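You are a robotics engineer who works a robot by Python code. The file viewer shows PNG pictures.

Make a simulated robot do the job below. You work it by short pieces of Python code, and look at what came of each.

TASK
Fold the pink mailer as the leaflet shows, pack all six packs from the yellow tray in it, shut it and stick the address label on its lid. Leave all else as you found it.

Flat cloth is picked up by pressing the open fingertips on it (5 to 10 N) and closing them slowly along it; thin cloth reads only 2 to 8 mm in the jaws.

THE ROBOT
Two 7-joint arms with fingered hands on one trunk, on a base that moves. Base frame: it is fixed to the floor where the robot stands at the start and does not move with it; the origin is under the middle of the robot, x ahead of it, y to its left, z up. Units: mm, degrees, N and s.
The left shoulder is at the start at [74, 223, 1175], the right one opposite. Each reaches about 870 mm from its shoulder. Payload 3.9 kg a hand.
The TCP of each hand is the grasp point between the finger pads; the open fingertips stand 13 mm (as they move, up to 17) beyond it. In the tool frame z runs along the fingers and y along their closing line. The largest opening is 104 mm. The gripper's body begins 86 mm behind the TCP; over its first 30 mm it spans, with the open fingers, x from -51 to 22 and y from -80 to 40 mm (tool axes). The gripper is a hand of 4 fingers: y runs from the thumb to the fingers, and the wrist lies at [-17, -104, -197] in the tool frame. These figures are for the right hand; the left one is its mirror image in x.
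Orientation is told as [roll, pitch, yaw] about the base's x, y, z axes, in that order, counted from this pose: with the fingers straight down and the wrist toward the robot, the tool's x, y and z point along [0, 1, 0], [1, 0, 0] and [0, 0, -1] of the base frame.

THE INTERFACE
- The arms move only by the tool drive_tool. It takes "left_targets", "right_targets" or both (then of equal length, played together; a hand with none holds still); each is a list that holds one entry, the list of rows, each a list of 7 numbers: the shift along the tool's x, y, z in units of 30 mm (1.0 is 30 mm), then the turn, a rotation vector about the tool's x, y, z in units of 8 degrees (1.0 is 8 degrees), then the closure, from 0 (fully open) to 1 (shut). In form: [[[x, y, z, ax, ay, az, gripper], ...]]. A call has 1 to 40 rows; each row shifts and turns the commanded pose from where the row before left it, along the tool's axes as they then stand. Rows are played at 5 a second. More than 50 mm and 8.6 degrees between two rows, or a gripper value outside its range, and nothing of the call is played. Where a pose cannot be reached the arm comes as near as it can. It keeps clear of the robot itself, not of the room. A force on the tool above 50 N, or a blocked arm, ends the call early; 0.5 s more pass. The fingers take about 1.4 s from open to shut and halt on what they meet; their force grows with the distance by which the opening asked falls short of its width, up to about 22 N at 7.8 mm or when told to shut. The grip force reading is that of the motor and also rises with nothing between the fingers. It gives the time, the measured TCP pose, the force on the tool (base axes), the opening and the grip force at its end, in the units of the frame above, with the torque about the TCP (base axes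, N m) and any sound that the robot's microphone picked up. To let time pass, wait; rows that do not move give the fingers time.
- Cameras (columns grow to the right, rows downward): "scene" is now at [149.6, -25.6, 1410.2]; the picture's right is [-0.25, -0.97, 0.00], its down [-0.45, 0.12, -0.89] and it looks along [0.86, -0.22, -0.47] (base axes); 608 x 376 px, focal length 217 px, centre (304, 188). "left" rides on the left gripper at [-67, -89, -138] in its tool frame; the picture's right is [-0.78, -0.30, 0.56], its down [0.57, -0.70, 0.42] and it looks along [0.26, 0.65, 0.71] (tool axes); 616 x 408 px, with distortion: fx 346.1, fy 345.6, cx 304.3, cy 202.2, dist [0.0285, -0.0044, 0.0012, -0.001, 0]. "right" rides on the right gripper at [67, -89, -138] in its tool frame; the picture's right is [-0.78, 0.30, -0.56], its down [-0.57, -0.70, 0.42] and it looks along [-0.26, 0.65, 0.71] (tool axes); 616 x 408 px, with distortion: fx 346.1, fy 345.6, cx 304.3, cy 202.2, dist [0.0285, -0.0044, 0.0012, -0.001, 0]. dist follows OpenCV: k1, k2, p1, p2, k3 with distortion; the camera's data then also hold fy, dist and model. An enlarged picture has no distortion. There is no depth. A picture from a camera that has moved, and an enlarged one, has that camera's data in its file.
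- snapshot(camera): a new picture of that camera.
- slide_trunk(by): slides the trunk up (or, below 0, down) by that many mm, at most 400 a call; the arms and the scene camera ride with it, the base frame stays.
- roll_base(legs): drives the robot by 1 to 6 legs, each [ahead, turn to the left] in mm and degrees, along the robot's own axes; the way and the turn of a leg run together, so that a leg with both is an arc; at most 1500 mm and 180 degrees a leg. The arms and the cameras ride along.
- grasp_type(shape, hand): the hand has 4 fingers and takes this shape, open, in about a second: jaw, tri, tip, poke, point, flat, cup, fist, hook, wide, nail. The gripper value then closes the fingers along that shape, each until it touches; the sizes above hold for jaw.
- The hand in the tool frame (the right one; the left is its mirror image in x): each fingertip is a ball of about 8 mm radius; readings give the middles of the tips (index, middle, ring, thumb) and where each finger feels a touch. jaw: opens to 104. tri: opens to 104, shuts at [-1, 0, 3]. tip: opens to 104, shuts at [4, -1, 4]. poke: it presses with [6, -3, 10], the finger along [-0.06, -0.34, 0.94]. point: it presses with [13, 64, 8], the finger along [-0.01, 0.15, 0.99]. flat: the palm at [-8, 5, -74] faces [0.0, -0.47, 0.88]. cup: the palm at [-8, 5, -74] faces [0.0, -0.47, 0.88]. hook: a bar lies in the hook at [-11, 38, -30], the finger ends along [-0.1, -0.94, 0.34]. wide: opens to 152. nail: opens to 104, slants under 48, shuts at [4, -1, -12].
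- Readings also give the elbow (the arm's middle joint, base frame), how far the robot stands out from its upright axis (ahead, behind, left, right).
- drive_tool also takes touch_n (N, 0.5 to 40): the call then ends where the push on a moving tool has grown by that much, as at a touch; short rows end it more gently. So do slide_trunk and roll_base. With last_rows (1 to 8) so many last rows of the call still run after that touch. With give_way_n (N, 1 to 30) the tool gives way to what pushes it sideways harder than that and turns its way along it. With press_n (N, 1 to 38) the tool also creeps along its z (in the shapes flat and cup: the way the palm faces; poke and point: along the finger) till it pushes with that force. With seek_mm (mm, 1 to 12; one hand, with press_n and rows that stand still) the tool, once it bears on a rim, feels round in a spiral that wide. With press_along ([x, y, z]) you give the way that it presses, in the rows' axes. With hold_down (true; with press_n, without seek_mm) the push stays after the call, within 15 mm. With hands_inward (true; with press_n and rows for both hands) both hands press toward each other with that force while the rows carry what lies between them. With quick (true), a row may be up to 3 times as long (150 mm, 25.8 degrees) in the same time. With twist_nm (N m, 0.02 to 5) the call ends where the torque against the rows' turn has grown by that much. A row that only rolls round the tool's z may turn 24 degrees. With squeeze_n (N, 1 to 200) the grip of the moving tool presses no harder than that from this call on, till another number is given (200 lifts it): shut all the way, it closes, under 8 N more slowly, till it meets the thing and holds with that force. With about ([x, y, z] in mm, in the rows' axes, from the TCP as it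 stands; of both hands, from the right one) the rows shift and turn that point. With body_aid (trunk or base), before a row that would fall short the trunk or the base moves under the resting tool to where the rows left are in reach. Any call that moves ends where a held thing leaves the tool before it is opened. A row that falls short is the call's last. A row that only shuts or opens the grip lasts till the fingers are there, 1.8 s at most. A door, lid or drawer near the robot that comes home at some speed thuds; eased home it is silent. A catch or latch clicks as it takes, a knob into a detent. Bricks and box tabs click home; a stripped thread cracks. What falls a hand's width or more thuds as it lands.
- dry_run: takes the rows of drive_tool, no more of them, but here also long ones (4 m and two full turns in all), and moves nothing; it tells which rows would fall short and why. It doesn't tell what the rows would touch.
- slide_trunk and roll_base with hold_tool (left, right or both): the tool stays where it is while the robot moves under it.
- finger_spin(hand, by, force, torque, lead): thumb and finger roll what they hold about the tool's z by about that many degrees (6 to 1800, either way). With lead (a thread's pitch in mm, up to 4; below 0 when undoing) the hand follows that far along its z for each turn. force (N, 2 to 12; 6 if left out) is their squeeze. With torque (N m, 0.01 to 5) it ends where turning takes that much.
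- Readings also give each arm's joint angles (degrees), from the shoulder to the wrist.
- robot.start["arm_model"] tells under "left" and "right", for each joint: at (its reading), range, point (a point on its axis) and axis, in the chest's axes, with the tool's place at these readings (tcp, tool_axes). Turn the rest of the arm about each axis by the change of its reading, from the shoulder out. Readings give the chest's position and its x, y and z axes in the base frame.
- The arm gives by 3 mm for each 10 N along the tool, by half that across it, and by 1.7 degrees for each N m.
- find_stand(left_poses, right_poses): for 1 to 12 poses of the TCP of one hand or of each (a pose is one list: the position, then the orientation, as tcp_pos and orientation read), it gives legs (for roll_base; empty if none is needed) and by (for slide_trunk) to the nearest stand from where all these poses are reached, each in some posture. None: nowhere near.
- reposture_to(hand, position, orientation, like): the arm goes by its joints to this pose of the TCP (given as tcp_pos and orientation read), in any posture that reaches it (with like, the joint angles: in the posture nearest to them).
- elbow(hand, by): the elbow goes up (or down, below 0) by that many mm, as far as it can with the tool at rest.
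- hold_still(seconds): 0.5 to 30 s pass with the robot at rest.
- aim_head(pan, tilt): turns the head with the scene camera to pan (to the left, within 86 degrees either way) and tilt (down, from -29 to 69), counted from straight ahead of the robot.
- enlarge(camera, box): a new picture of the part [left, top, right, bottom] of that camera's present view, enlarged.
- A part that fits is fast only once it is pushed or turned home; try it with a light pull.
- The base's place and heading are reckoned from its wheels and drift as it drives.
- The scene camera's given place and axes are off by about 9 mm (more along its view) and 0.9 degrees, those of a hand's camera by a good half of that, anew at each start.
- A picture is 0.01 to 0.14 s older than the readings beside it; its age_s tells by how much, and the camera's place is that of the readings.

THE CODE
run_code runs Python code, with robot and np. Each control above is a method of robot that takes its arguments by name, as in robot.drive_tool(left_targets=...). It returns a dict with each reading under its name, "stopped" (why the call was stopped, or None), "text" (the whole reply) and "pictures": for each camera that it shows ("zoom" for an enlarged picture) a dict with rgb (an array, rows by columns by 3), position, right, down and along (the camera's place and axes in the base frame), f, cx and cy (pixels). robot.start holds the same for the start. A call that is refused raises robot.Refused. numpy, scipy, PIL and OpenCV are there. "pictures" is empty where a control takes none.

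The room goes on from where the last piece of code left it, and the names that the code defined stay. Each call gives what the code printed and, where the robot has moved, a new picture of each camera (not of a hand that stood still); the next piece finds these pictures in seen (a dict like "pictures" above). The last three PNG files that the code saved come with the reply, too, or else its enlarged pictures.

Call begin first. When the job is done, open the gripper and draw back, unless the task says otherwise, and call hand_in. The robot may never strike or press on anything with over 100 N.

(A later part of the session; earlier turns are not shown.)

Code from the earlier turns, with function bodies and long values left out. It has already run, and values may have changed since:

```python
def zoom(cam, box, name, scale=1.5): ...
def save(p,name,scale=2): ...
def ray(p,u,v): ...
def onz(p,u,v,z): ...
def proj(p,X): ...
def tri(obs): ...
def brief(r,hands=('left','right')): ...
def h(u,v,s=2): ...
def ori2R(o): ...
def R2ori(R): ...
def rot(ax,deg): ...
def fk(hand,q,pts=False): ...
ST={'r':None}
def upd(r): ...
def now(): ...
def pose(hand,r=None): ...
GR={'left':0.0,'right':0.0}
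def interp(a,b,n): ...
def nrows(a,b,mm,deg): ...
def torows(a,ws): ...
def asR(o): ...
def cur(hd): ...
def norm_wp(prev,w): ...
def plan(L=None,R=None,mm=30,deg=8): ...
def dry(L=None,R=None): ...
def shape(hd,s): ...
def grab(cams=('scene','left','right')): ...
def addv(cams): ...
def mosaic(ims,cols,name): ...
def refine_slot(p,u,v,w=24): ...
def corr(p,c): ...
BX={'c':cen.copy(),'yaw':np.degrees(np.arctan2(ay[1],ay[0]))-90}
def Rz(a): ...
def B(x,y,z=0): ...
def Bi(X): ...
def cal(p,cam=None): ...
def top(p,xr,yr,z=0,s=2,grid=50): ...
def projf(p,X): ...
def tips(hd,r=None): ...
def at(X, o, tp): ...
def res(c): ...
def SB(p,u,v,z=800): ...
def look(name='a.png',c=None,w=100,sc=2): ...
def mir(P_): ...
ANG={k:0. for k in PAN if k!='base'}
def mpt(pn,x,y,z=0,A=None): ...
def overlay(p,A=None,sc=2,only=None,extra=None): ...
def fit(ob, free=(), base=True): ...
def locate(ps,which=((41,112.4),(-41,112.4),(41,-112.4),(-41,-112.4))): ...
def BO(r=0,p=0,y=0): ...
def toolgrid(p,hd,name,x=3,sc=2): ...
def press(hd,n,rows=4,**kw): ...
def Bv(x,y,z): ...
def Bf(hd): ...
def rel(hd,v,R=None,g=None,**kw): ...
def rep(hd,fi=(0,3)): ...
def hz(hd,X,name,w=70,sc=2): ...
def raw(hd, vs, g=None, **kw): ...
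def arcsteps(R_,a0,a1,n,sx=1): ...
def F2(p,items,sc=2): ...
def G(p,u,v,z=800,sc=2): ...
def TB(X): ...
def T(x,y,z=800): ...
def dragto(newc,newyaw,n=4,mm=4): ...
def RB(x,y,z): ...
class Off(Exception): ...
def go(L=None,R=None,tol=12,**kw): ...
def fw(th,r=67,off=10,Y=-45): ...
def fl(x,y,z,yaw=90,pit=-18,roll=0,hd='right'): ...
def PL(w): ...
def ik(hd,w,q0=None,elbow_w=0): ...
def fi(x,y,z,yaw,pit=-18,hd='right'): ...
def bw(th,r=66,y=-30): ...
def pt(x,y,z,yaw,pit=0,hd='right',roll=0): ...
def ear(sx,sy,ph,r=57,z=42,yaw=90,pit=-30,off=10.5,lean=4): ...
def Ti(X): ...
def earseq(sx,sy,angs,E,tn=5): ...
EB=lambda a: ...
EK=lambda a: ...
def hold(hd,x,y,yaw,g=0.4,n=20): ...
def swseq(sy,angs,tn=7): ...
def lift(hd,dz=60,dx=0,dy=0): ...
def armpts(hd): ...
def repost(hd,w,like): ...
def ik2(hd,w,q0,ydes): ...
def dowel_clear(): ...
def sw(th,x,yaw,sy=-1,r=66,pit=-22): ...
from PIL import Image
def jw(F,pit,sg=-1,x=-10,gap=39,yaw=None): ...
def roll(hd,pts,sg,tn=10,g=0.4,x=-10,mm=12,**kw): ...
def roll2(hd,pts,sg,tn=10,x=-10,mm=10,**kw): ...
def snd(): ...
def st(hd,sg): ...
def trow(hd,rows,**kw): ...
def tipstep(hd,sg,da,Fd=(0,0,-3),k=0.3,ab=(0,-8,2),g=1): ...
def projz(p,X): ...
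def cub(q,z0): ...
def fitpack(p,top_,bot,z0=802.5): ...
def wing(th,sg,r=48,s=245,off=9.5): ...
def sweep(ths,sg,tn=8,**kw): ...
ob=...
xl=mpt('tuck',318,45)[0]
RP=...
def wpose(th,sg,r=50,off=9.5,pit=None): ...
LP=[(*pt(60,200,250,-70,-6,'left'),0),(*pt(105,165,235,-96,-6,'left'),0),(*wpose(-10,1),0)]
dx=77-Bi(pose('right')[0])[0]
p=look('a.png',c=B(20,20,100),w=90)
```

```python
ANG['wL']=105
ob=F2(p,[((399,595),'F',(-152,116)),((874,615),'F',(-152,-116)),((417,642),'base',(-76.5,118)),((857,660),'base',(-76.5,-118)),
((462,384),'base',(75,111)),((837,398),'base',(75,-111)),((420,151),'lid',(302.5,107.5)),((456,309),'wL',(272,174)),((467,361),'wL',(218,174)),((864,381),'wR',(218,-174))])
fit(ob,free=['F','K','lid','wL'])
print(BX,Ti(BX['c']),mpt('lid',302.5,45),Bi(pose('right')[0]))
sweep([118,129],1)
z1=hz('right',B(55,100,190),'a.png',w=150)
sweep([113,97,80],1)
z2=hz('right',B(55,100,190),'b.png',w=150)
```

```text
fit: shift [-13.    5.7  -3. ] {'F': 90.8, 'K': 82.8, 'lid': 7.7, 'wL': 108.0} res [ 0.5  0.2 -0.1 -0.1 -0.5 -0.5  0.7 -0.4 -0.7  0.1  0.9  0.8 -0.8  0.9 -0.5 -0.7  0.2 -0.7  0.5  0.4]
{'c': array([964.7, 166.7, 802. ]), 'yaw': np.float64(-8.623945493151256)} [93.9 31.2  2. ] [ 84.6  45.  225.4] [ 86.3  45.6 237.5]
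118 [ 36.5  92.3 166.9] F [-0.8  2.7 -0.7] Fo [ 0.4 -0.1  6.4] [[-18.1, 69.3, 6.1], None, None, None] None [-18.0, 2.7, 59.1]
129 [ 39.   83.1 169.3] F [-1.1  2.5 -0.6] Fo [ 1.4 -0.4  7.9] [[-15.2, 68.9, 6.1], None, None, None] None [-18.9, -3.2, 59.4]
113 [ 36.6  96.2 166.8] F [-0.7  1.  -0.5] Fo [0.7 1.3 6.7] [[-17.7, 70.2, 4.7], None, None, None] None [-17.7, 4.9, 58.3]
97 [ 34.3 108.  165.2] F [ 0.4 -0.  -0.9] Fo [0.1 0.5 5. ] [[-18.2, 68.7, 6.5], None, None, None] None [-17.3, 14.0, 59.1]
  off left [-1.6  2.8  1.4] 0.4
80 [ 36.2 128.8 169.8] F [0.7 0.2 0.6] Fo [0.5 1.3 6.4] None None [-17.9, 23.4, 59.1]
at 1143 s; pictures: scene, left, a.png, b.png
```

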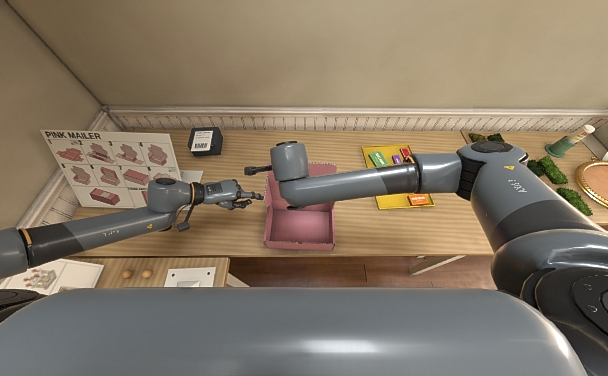

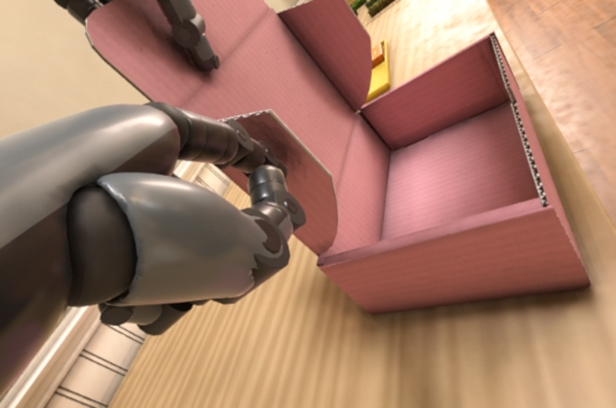

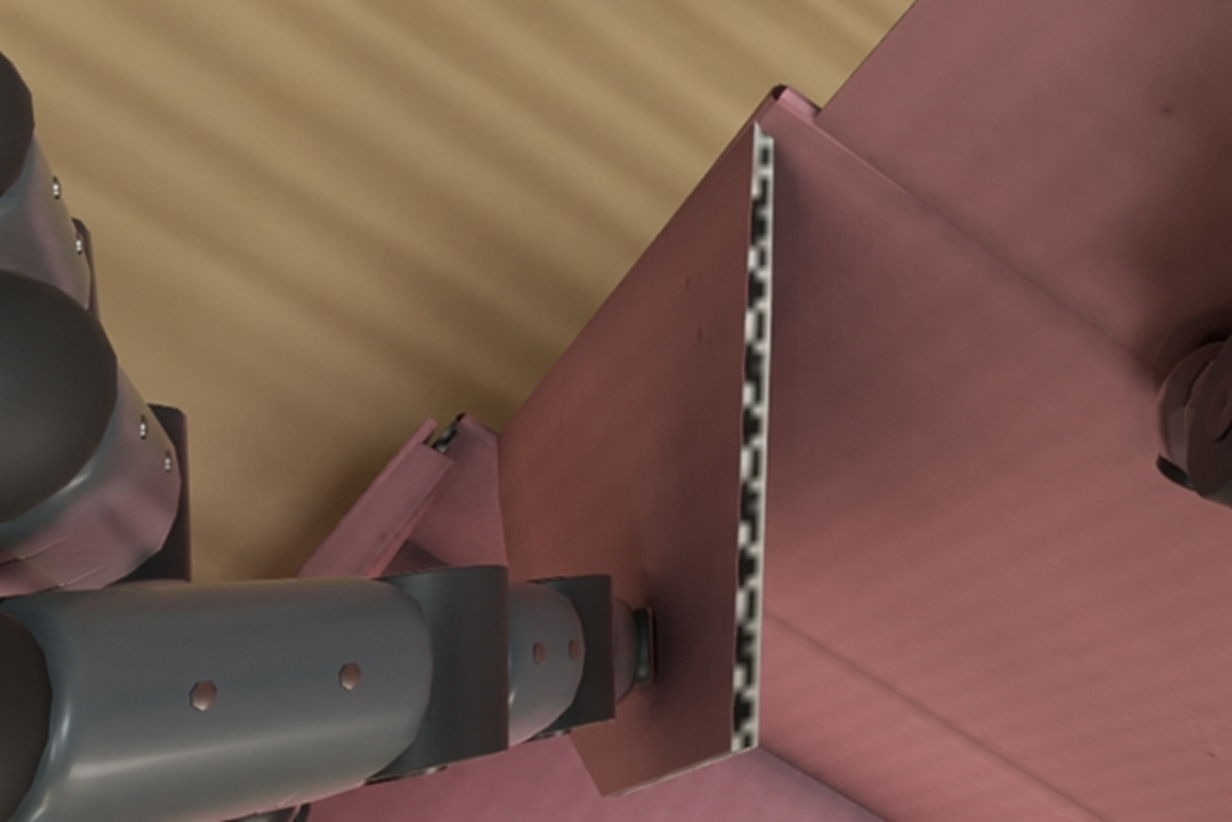

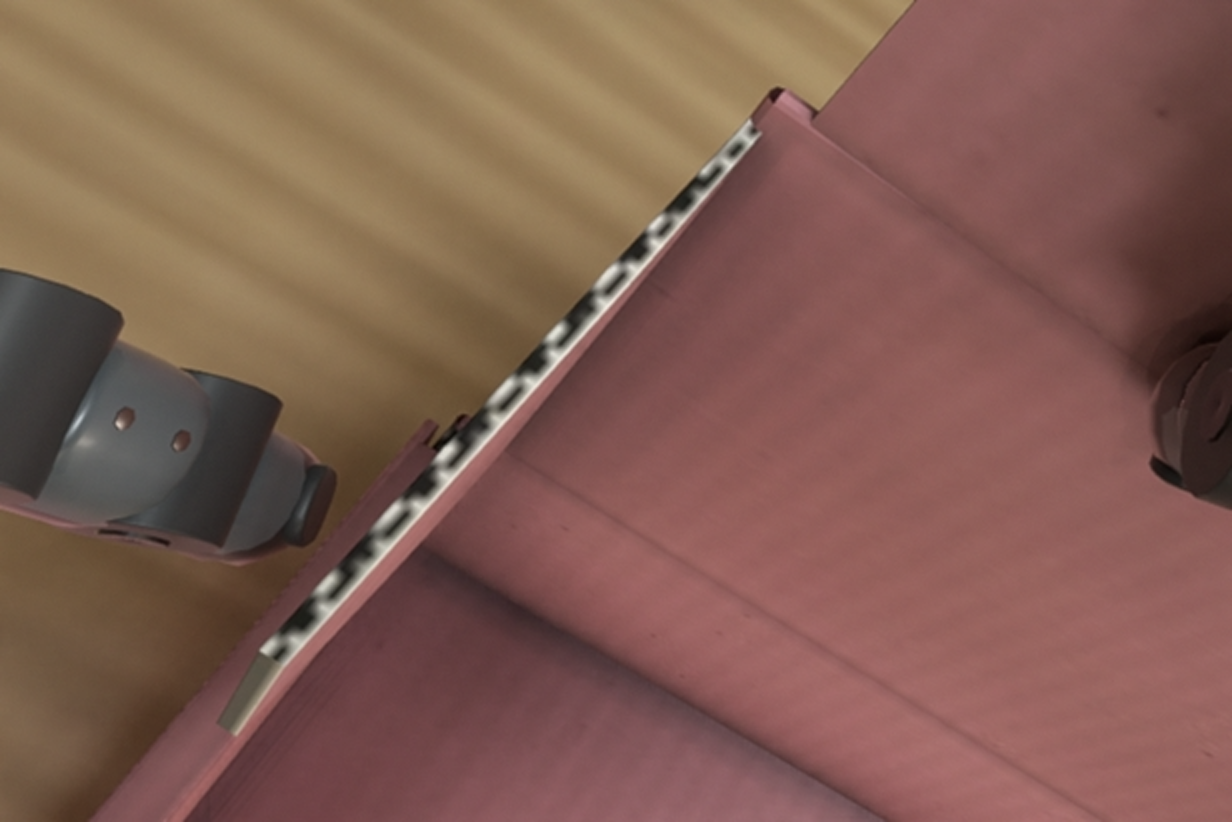

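```python
a=Bi(G(z2,755,128,802+219.5)); b=Bi(G(z2,270,657,802+195.5)); c=Bi(G(z2,430,420,802+78)); d=Bi(G(z2,92,820,802+78))
print(a,b,c,d, np.degrees(np.arctan2(a[1]-b[1],a[0]-b[0])), np.degrees(np.arctan2(c[1]-d[1],c[0]-d[0])))
```

```text
[ 82.5 105.1 219.5] [ 18.2 109.8 195.5] [ 76.5 117.4  78. ] [  5.4 117.4  78. ] -4.238217973017416 -0.0010739355832781578
at 1143 s; pictures: none, as the robot has not moved
```

```python
sweep([100,118,129,136],1)
sweep([118,98,80],1)
z2=hz('right',B(55,100,190),'b.png',w=150)
```

```text
100 [ 34.6 110.1 165.8] F [-0.6  0.  -0.8] Fo [1.2 0.3 7.1] [[-18.3, 69.0, 5.9], None, None, None] None [-16.8, 12.4, 58.6]
118 [ 35.   92.9 166.2] F [-1.4  0.8 -0.5] Fo [1.5 0.1 7. ] [[-18.2, 69.5, 6.0], None, None, None] None [-17.1, 2.1, 58.3]
129 [ 40.5  83.5 170.1] F [-0.1  2.3  0.5] Fo [0.8 0.7 6.9] [[-11.6, 69.2, 6.1], None, None, None] None [-18.0, -3.4, 58.5]
136 [ 42.4  78.7 168.6] F [-1.   2.2  0.7] Fo [ 1.2 -0.   6.7] [[-8.9, 69.7, 6.0], None, None, None] None [-18.7, -5.9, 58.4]
118 [ 35.1  91.5 168.4] F [-1.   1.1 -0.1] Fo [2.  1.2 6.7] [[-18.3, 69.9, 4.6], None, None, None] None [-16.9, 1.7, 57.7]
98 [ 35.4 108.8 167.3] F [-0.3  0.4 -0.4] Fo [0.  0.4 5.8] None None [-16.0, 13.2, 57.6]
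  off left [ 0.1  1.3 -2.7] 0.1
80 [ 37.  126.7 165.3] F [-0.1  0.5 -1. ] Fo [-0.1 -0.1  7. ] None None [-17.0, 23.8, 58.3]
at 1152 s; pictures: scene, left, b.png
```

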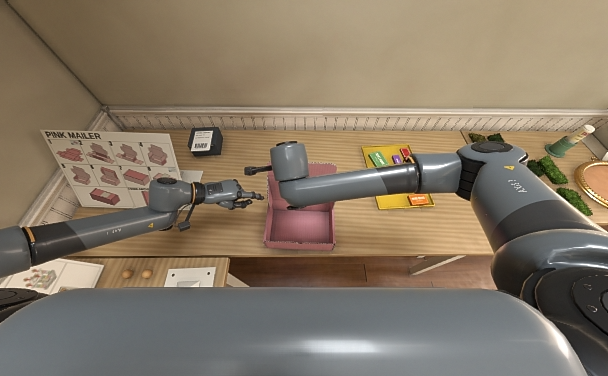

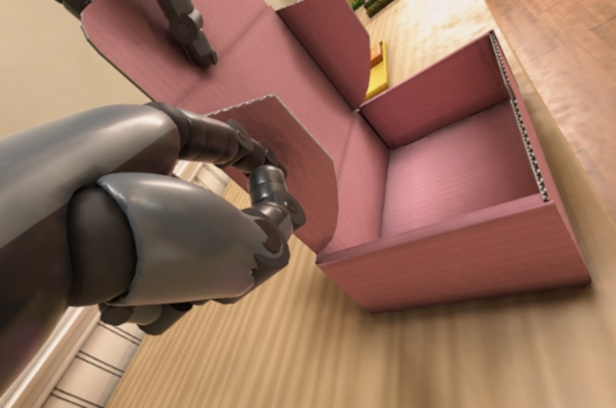

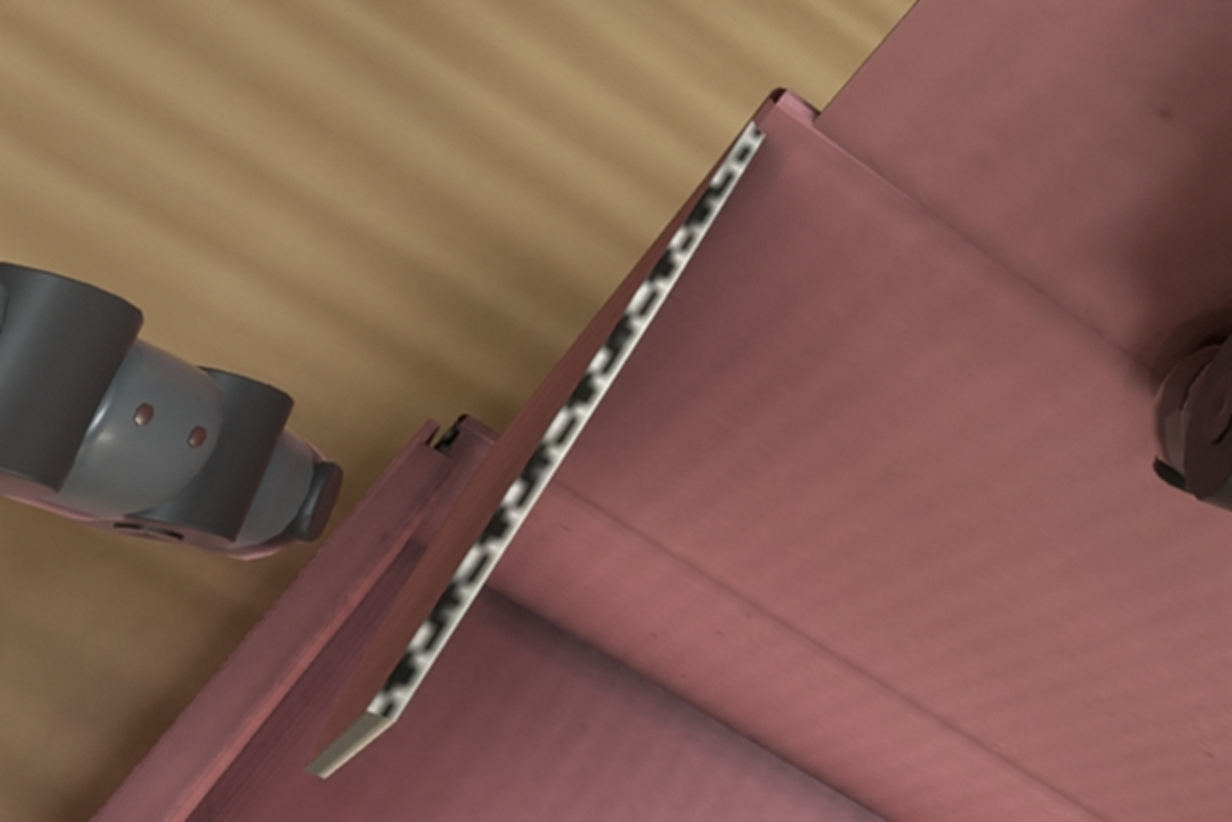

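```python
a=Bi(G(z2,758,128,802+219.5)); b=Bi(G(z2,380,714,802+195.5)); print(90+np.degrees(np.arctan2(a[1]-b[1],a[0]-b[0])))
rel('left',(-40,50,0))
raw('right',[(0,0,1.5),(0,0,1.2),(0,0,0)])
trow('right',[[0,0,0,0,0,0,g] for g in (0.9,0.7,0.5,0.3,0.3)]); GR['right']=0.3
go(R=[(B(88,45,262),BO(0,0,0),0.3),(B(88,-20,275),BO(0,0,0),0.3)],touch_n=3)
go(R=[(B(88,-190,278),BO(0,0,0),0.3)])
shape('left','jaw'); GR['left']=0
go(L=[(B(-70,200,150),BO(0,-10,-45),0.4)])
p=look('a.png',c=B(20,0,100),w=90)
```

```text
95.89158394269086
L [983.  400.6 949.2] [  0.1 -20.2 -74.5] F [-0.9  0.   0.3] w 96.1 ff 0.1 elb [ 730.3  710.3 1315.3]
  > right_touch: [[8.7, 2.5, 2.3], [-10.4, 1.2, 3.0], [-30.3, 0.2, -1.3], [-0.7, -2.3, 2.6]]
  off left [-1.9 -2.1  4.1] 0.1
R [1049.7  135.2 1077.5] [ 0.   0.  -8.2] F [1.  0.5 0.5] w 71.2 ff 0.1 elb [ 828.  -197.3 1302.1]
R [1021.5  -33.3 1080.4] [ 0.   0.5 -8.7] F [-0.2  0.  -0.5] w 71.2 ff 0.0 elb [ 700.  -292.5 1379.9]
L [927.  373.2 951.7] [ -0.3  -9.9 -53.7] F [ 0.4 -0.2 -1.1] w 67.3 ff 6.2 elb [ 674.7  717.5 1322.8]
at 1165 s; pictures: scene, right, left, a.png
```

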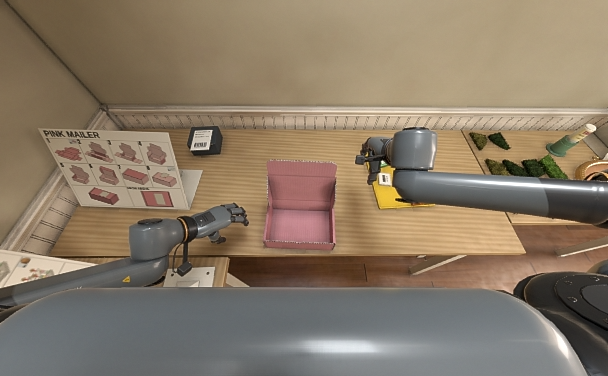

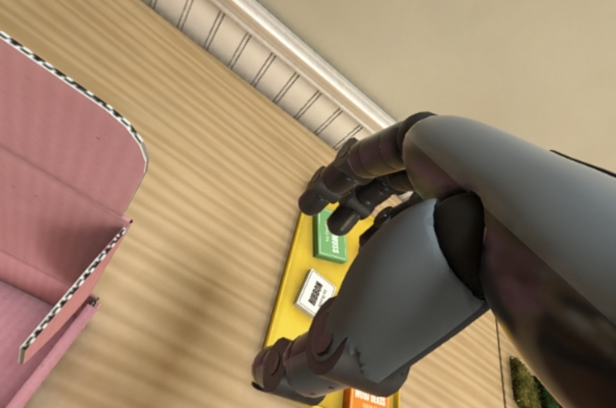

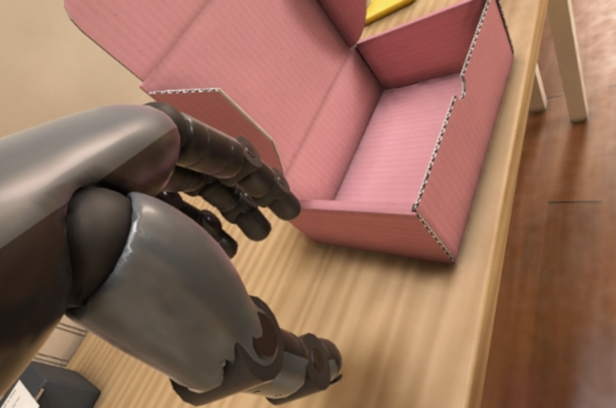

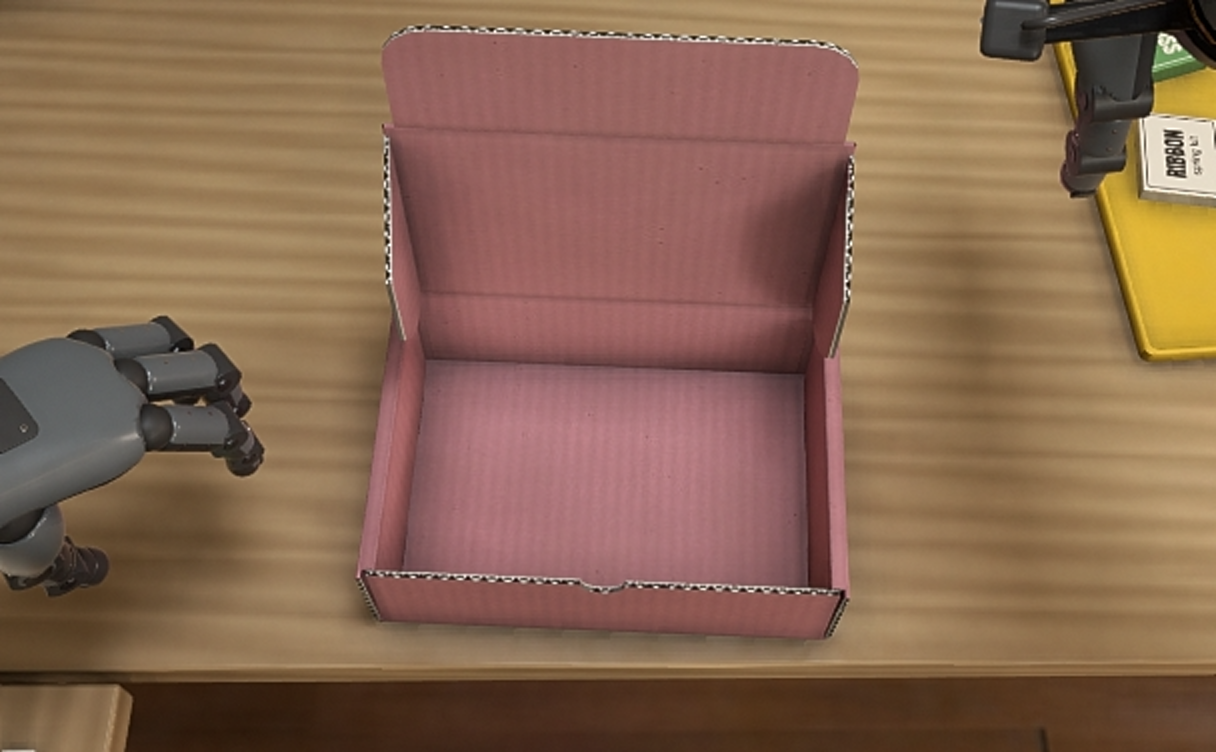

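```python
ANG['wL']=95
ob=F2(p,[((365,573),'F',(-152,116)),((839,592),'F',(-152,-116)),((383,620),'base',(-76.5,118)),((826,637),'base',(-76.5,-118)),
((426,360),'base',(75,111)),((804,374),'base',(75,-111)),((384,125),'lid',(302.5,107.5)),((855,143),'lid',(302.5,-107.5)),((389,281),'wL',(272,174)),((404,339),'wL',(218,174)),((833,356),'wR',(218,-174)),((847,301),'wR',(272,-174))])
fit(ob,free=['F','K','lid','wL','wR'])
print(BX,Ti(BX['c']),mpt('lid',302.5,0),mpt('lid',152.5,0))
def tuckpose(th,lam,pit,rho=48,y=-48):
    H=mpt('lid',152.5,y); l=np.radians(lam); t=np.radians(th-lam)
    P=H+150*np.array([np.sin(l),0,np.cos(l)])+rho*np.array([-np.sin(t),0,np.cos(t)])
    R=BO(0,pit,0); return B(*P)-R@np.array([0,0,3.]),R
lam0=90-ANG['K']-ANG['lid']; print(lam0)
TP=[(0,lam0,0),(8,2,-14),(18,3,-25),(32,5,-36),(50,10,-45),(70,15,-50),(85,18,-53),(98,20,-56)]
for t in TP: print(t,np.round(Bi(tuckpose(*t)[0]),1),ik('right',tuckpose(*t))[0])
dry(R=[(*tuckpose(*t),0.3) for t in TP])
go(L=[(B(-70,110,125),BO(0,-5,-30),0.4),(B(-50,35,115),BO(0,0,-25),0.4),(B(-5,35,100),BO(0,0,-25),0.4)],touch_n=4)
hold('left',-3,35,-25)
```

```text
fit: shift [ 0.1 -0.3  0.1] {'F': 90.7, 'K': 84.9, 'lid': 4.0, 'wL': 96.4, 'wR': 91.4} res [-0.2 -0.1  1.3 -0.  -1.  -0.7  0.  -0.3 -0.2  0.3  0.9  0.7 -0.5 -0.8 -0.3 -0.8  0.2  1.  -0.2 -0.1 -0.4  0.2  0.4  0.3]
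{'c': array([964.7, 166.5, 802. ]), 'yaw': np.float64(-8.559703855448783)} [94. 31.  2.] [ 86.3   0.  225.7] [83.3  0.  75.7]
1.1398809849887015
(0, np.float64(1.1398809849887015), 0) [ 87.2 -48.  276.7] [ 55.7  55.2 -80.6 129.2  24.8 -81.4  95.6]
(8, 2, -14) [ 82.8 -48.  276.3] [ 49.3  53.9 -85.  130.5   1.  -84.5 100.7]
(18, 3, -25) [ 77.4 -48.  274.6] [ 44.3  52.1 -88.8 128.4 -17.3 -86.8 104.2]
(32, 5, -36) [ 72.8 -48.  270.3] [ 40.8  49.8 -92.7 123.5 -33.9 -88.9 108.5]
(50, 10, -45) [ 76.4 -48.  262.3] [ 39.8  47.3 -96.1 116.6 -44.8 -90.7 113.6]
(70, 15, -50) [ 80.5 -48.  250. ] [ 39.9  45.1 -98.5 110.6 -49.8 -92.1 117.9]
(85, 18, -53) [ 83.1 -48.  238.9] [  40.1   43.2 -100.3  106.1  -52.4  -93.2  120.9]
(98, 20, -56) [ 85.2 -48.  228.3] [  40.4   41.2 -102.2  101.6  -54.4  -94.8  124. ]
every row is in reach
right fingertips at the last pose, as now bent (base frame): [[1071.0, 111.0, 1064.0], [1068.0, 90.0, 1064.0], [1062.0, 68.0, 1067.0], [1020.0, 108.0, 991.0]]
L [963.4 204.5 900.6] [  0.2   0.2 -33.6] F [ 0.6 -0.3  1.3] w 60.8 ff 0.1 elb [ 726.8  580.1 1143.8]
  off left [-1.6  2.7 -1.4] 0.3
L [968.  199.6 815.5] [ -0.2  -0.2 -33.5] F [-1.1  2.7 20.6] w 62.0 ff 0.1 elb [ 718.4  550.4 1125.3]
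  > left_touch: [[-14.9, 41.6, 12.5], [12.1, 37.1, 12.3], -, [-3.7, -45.8, 12.0]]
l tips [array([29.8,  7.9,  9.4]), array([37. , 27.5, 10.4]), array([47. , 46.7, 13.3]), array([-39.4,  50.5,  10.6])] F [-1.5  2.5 20.6] touch [[-14.9, 41.6, 12.5], [12.1, 37.1, 12.3], None, [-3.7, -45.8, 12.0]]
at 1183 s; pictures: scene, left
```

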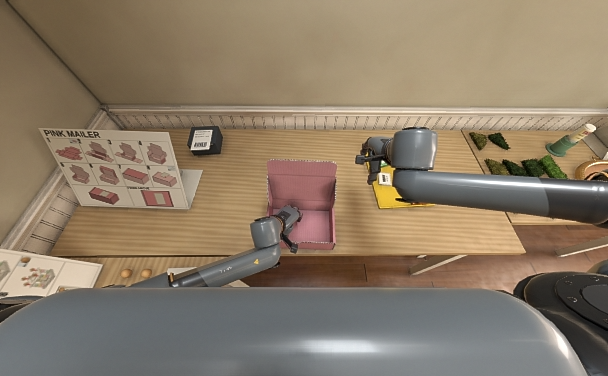

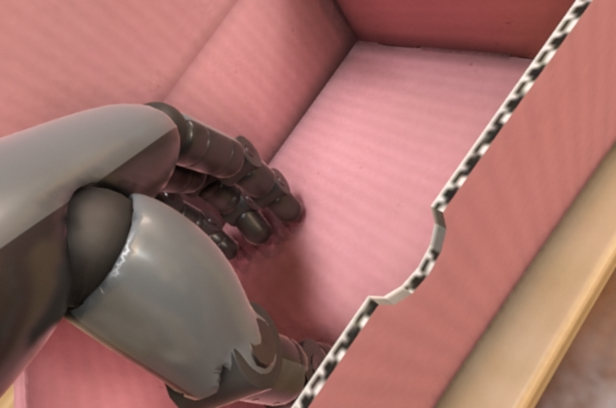

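```python
print(dowel_clear())
go(R=[(*tuckpose(*TP[0]),0.3)],touch_n=3)
trow('right',[[0,0,0,0,0,0,g] for g in (0.5,0.7,0.8,0.88,0.95,1,1,1)],squeeze_n=200); GR['right']=1; brief(ST['r'],('right',))
for t in TP[1:5]:
    go(R=[(*tuckpose(*t),1)],touch_n=16,mm=6,deg=5,quiet=True)
    print(t,np.round(Bi(pose('right')[0]),1),np.round(Bf('right'),1),ST['r']['right_width'],ST['r']['right_touch'],ST['r']['stopped'])
    if ST['r']['stopped']: break
p=look('a.png',c=B(50,0,150),w=90)
```

```text
[267, 177, 276, 213]
R [1042.1  105.5 1078.8] [-0.1  0.3 -8.8] F [-0.1  0.5 -0.1] w 71.2 ff 0.1 elb [ 806.4 -217.5 1307. ]
  > left_touch: [[-15.3, 38.9, 12.5], [13.1, 36.6, 11.6], -, [-3.7, -45.8, 12.1]]
R [1045.1  106.3 1078.7] [-0.1  0.2 -8.3] F [-0.4  0.5  0.4] w 5.4 ff 22.1 elb [ 809.5 -218.9 1307.1]
  > left_touch: [[-15.5, 38.3, 11.9], [13.7, 38.2, 12.0], -, [-3.8, -45.3, 12.0]]
  > right_touch: [[7.3, 3.3, 3.3], [-11.1, 3.0, 3.6], [-30.0, 2.6, 1.0], [0.1, 0.7, 1.7]]
(8, 2, -14) [ 81.5 -49.1 275.6] [-1.1  2.2 -0.6] 5.6 [[8.6, 1.8, 1.8], [-11.1, 3.3, 1.2], [-29.5, 3.2, -0.3], [0.2, 0.4, 2.5]] None
(18, 3, -25) [ 79.2 -47.1 275.1] [ 0.8 -1.   0.4] 5.6 [[7.4, 3.8, 0.4], [-10.9, 4.0, 1.1], [-30.0, 5.8, -0.8], [0.7, -0.3, 3.0]] None
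  off right [-0.1  0.6  3. ] 0.6
(32, 5, -36) [ 72.6 -47.4 273.3] [ 0.1 -2.1  6.9] 6.2 [[8.1, 5.4, 1.1], [-10.6, 4.6, 1.2], [-30.8, 5.8, -1.5], [-0.2, -0.2, 2.6]] None
  off right [-2.5 -0.5  4.9] 0.7
(50, 10, -45) [ 74.  -48.8 267.2] [-0.5 -2.8 16.5] 6.8 [[8.3, 4.7, 1.2], [-10.9, 5.1, 2.3], [-29.8, 5.7, -0.9], [0.3, 2.3, 1.7]] None
at 1198 s; pictures: scene, right, a.png
```

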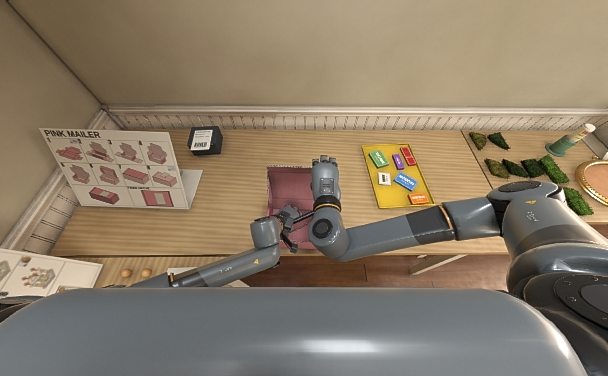

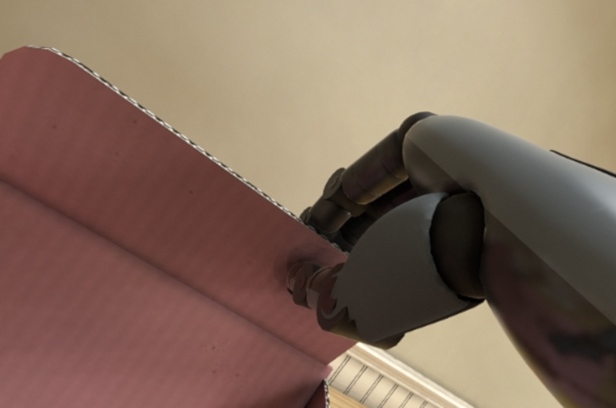

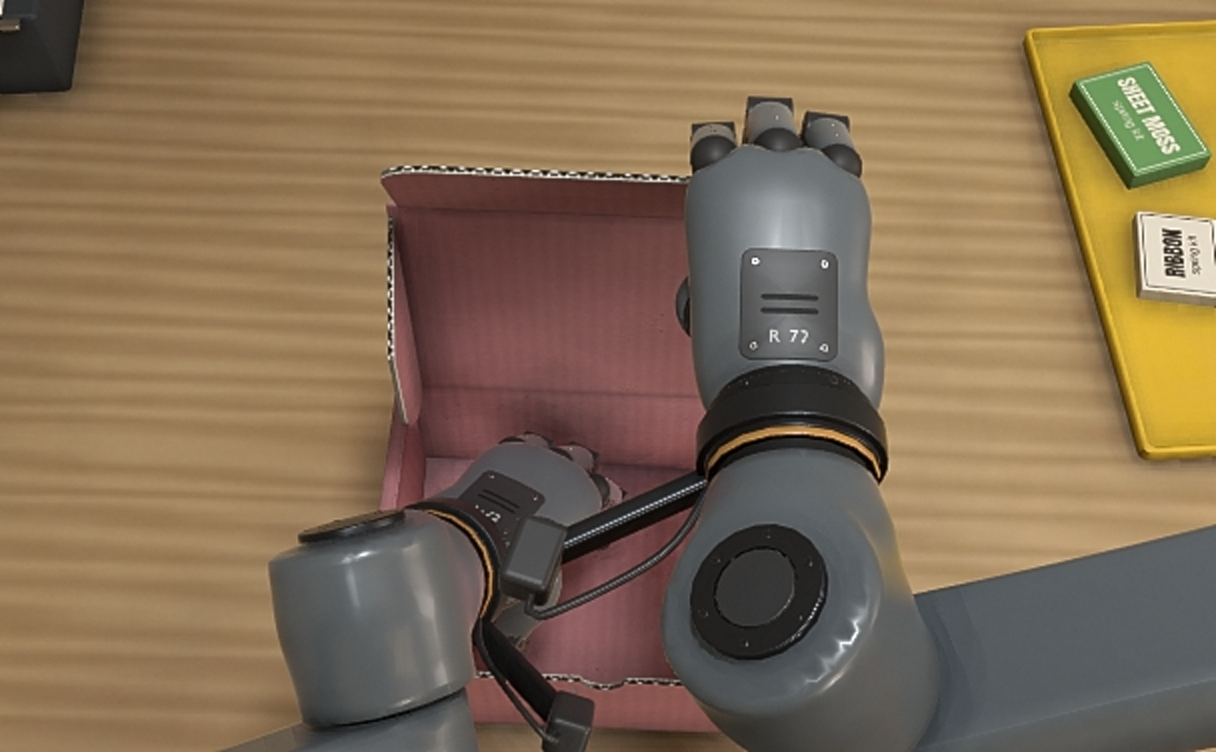

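```python
pr=cal(grab(('right',))['right']); save(pr,'b.png')
ANG['tuck']=30
ob=F2(p,[((387,205),'lid',(302.5,107.5)),((391,360),'wL',(272,174)),((406,422),'wL',(218,174)),((399,169),'tuck',(373,88))])
ob+=F2(pr,[((95,95),'tuck',(373,88)),((660,738),'lid',(302.5,-107.5))])
fit(ob,free=['K','lid','tuck'],base=False)
Image.fromarray(overlay(pr)).save('b.png'); Image.fromarray(overlay(p)).save('a.png')
print(ST['r']['right_torque'],ST['r']['right_fingertips'],np.round(Bf('left'),1))
```

```text
fit: shift [0. 0. 0.] {'K': 69.2, 'lid': 23.0, 'tuck': 21.5} res [ 0.2  0.6  2.2  1.7  1.8 -4.   3.3  1.7  0.5 -3.1 -3.  -0.8]
[-0.16, 0.0, 0.18] [[8.2, 10.1, 3.3], [-10.6, 10.6, 3.4], [-30.4, 10.9, 1.0], [-0.8, -3.5, 0.6]] [ 1.5  2.6 19.4]
at 1198 s; pictures: b.png, a.png
```

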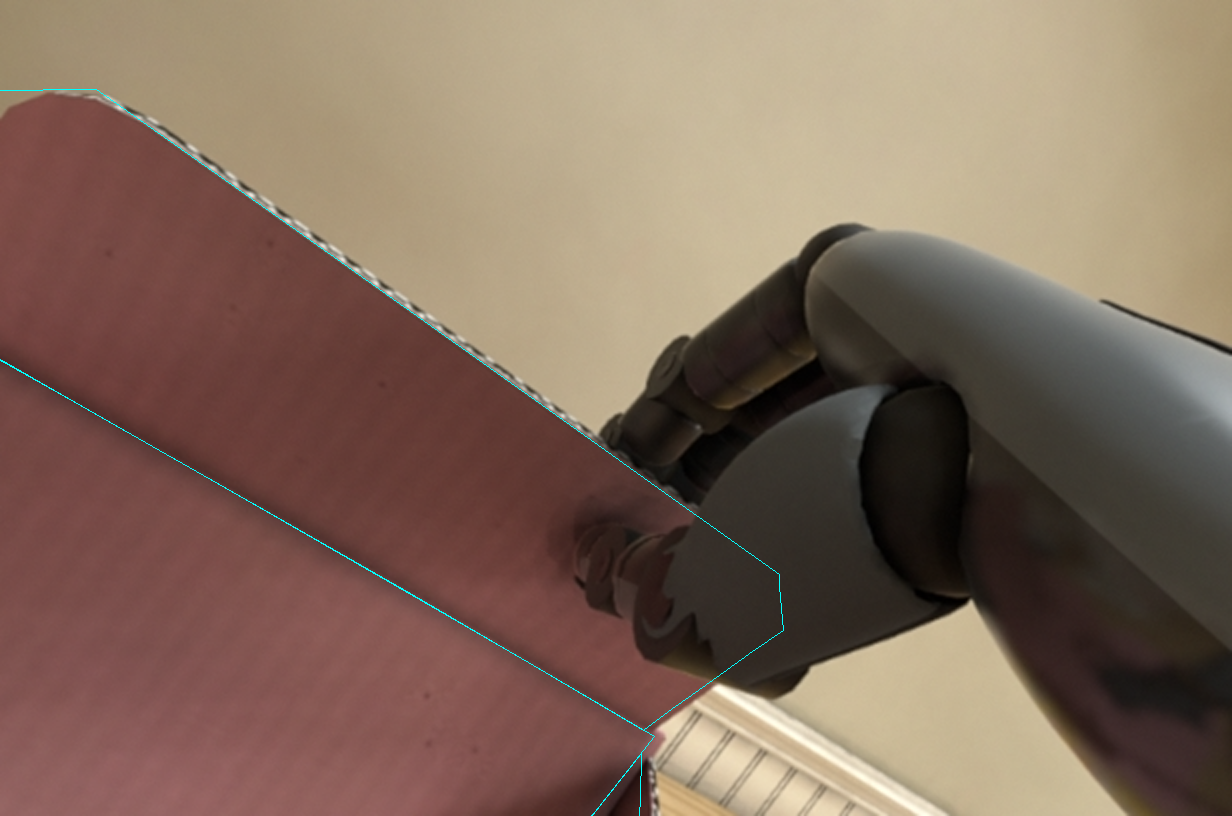

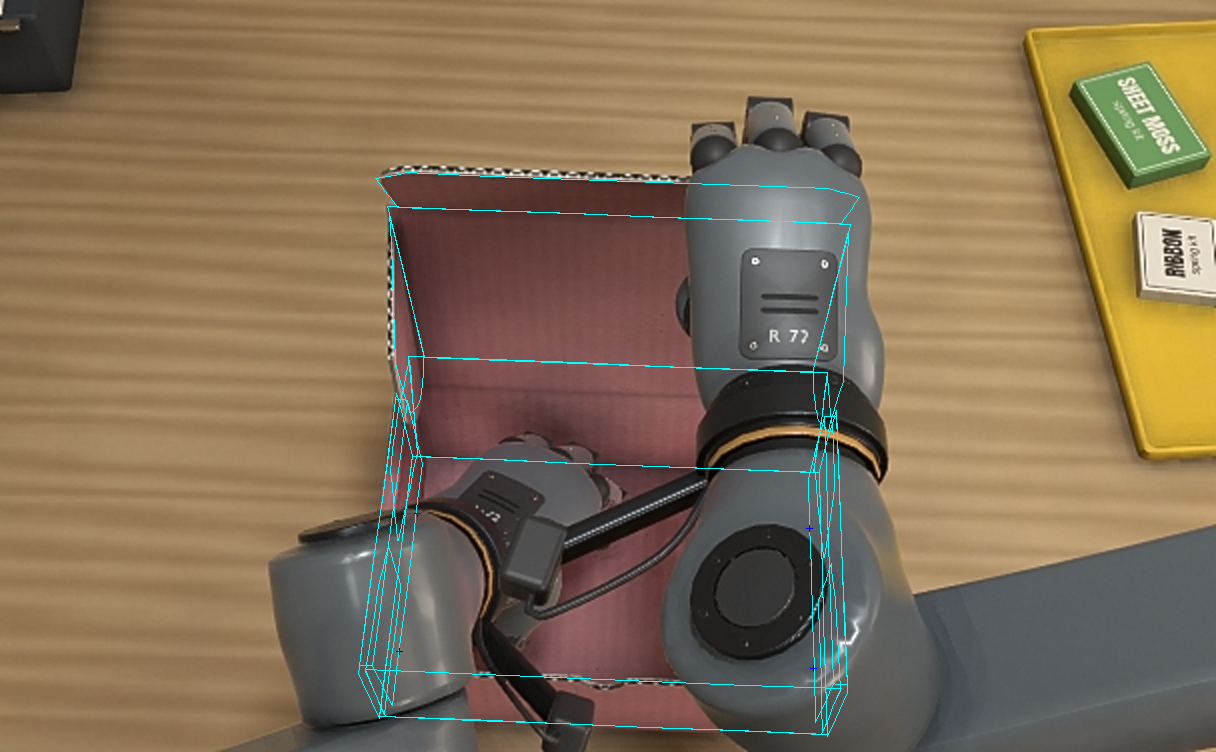

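```python
ANG.update(K=84.9,lid=0,tuck=30)
for t in [(46,5,-47),(56,8,-50),(68,12,-52),(80,16,-54)]:
    go(R=[(*tuckpose(*t),1)],touch_n=8,mm=5,deg=5,quiet=True)
    print(t,np.round(Bi(pose('right')[0]),1),np.round(Bf('right'),1),ST['r']['right_width'],ST['r']['right_touch'],ST['r']['stopped'])
    if ST['r']['stopped']: break
p=look('a.png',c=B(50,0,150),w=90)
pr=cal(grab(('right',))['right']); save(pr,'b.png')
```

```text
(46, 5, -47) [ 63.5 -48.2 262.7] [-0.3 -0.7 12.8] 6.7 [[8.0, 6.6, 2.7], [-11.7, 5.7, 3.5], [-29.7, 5.2, 0.0], [0.2, 2.9, 0.0]] None
(56, 8, -50) [ 66.2 -49.1 256.8] [-0.7 -2.1  8.9] 6.3 [[7.6, 4.9, 2.9], [-10.9, 5.2, 3.0], [-30.4, 6.1, 0.7], [0.0, 3.0, 0.1]] None
(68, 12, -52) [ 72.9 -47.5 249.6] [-0.9 -3.2  8. ] 5.7 [[7.4, 4.7, 3.7], [-11.3, 5.2, 4.1], [-30.3, 4.6, 1.1], [-0.7, 3.0, 0.5]] None
(80, 16, -54) [ 80.  -48.4 242.2] [ 0.5 -2.8  7.7] 5.7 [[8.1, 4.6, 2.5], [-10.8, 4.3, 4.2], [-30.4, 4.5, 0.7], [-0.6, 2.2, 0.5]] None
at 1201 s; pictures: scene, right, a.png, b.png
```

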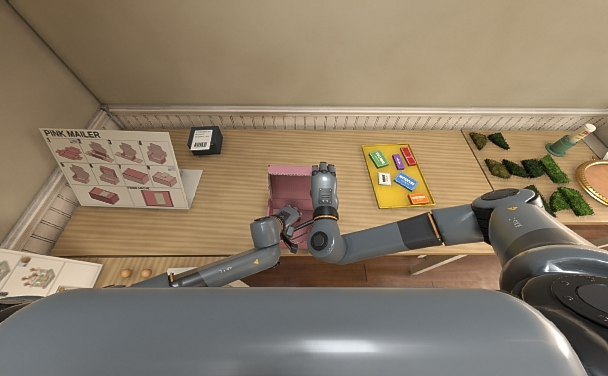

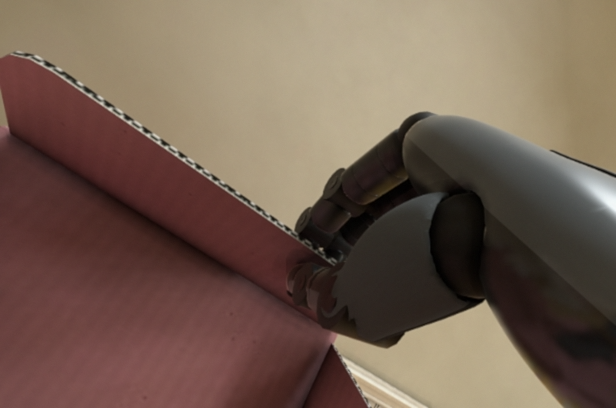

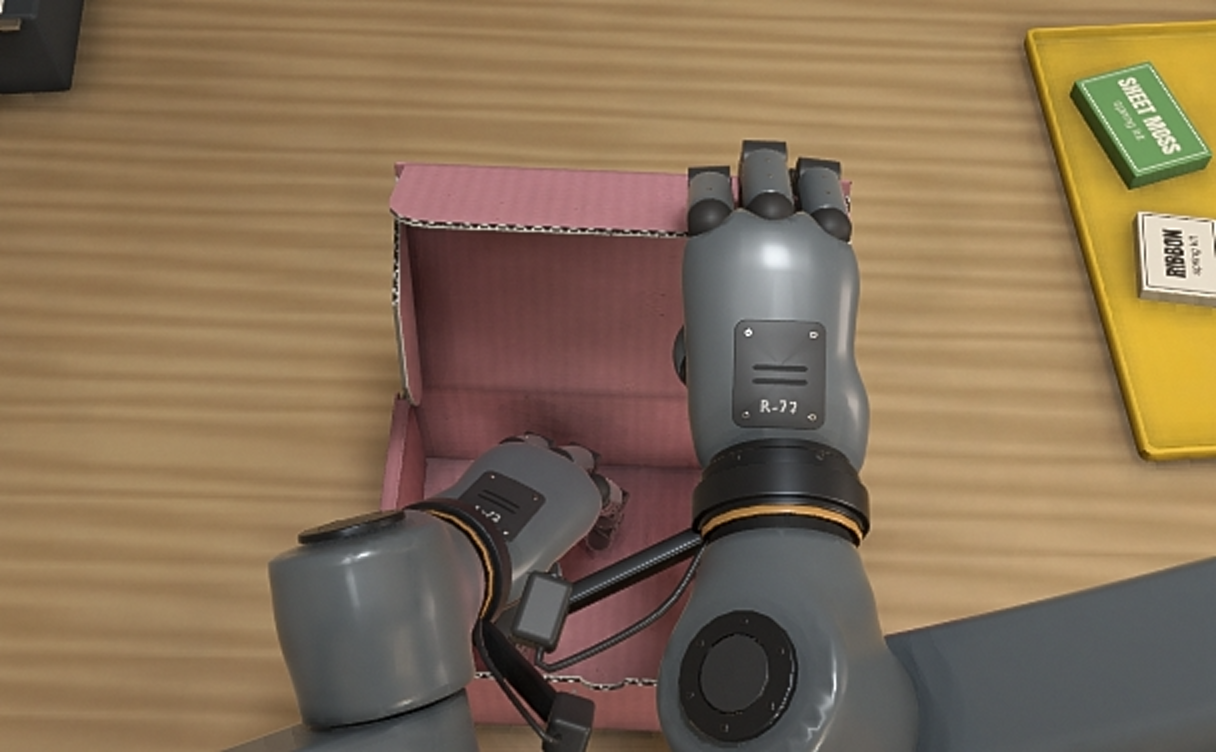

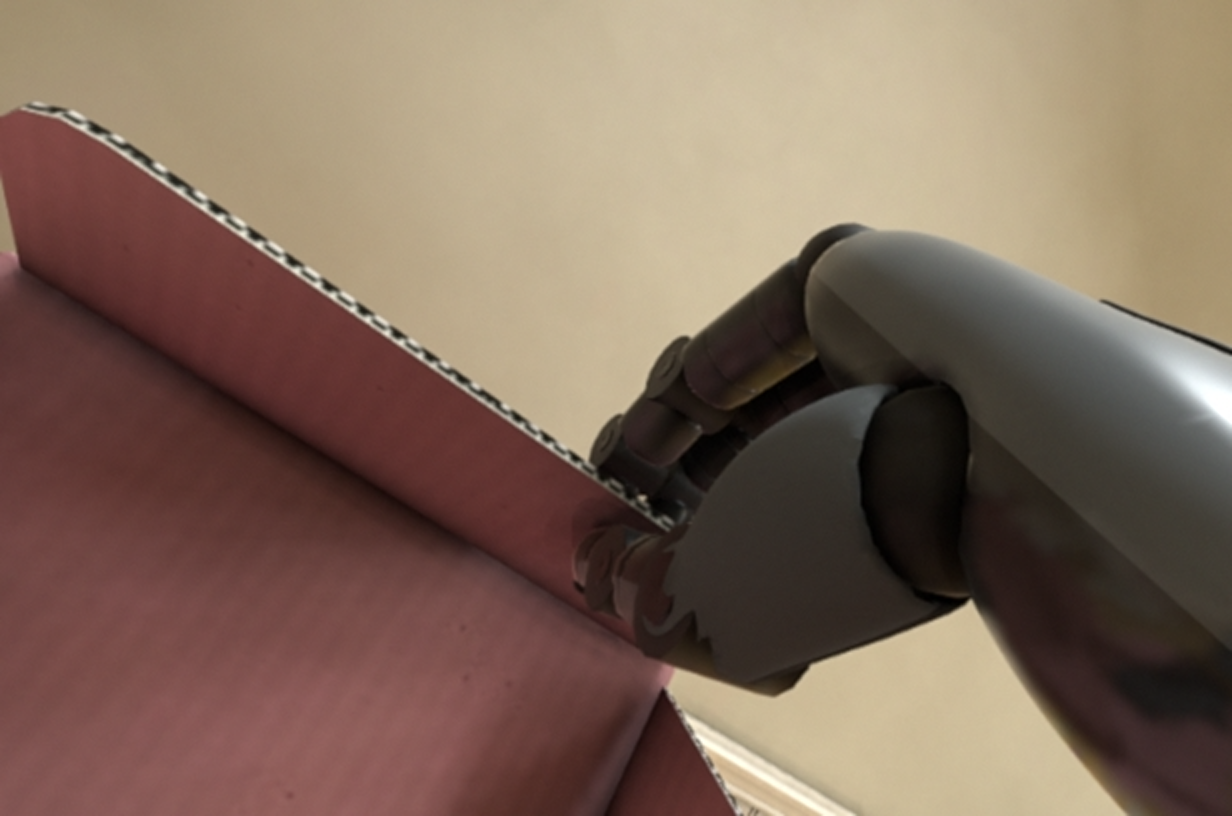

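```python
ANG.update(tuck=75,lid=-10)
ob=F2(p,[((397,163),'lid',(302.5,107.5)),((850,181),'lid',(302.5,-107.5)),((395,303),'wL',(272,174)),((407,400),'wL',(218,174)),((408,222),'tuck',(373,88))])
ob+=F2(pr,[((70,112),'tuck',(373,88)),((22,266),'tuck',(302.5,103)),((672,672),'lid',(302.5,-107.5))])
fit(ob,free=['lid','tuck'],base=False)
th=ANG['tuck']
for t in [(89,18,-55),(89+min(12,max(0,95-(th+9))),20,-56)]:
    go(R=[(*tuckpose(*t),1)],touch_n=8,mm=5,deg=5,quiet=True)
    print(t,np.round(Bi(pose('right')[0]),1),np.round(Bf('right'),1),ST['r']['right_width'],ST['r']['stopped'])
    if ST['r']['stopped']: break
p=look('a.png',c=B(50,0,150),w=90)
pr=cal(grab(('right',))['right']); save(pr,'b.png')
```

```text
fit: shift [0. 0. 0.] {'lid': -11.4, 'tuck': 76.8} res [-0.9 -1.4 -0.9 -1.8  0.1 -1.1 -1.1 -7.4  2.5  1.5 -1.6 -3.9  2.3 -4.2 -0.7 -6.6]
(89, 18, -55) [ 81.6 -48.  235.7] [-0.8 -3.2  7.5] 6.1 None
(np.float64(98.17974222930557), 20, -56) [ 84.  -48.6 229. ] [-0.4 -4.2  8.2] 5.7 None
at 1203 s; pictures: scene, right, a.png, b.png
```

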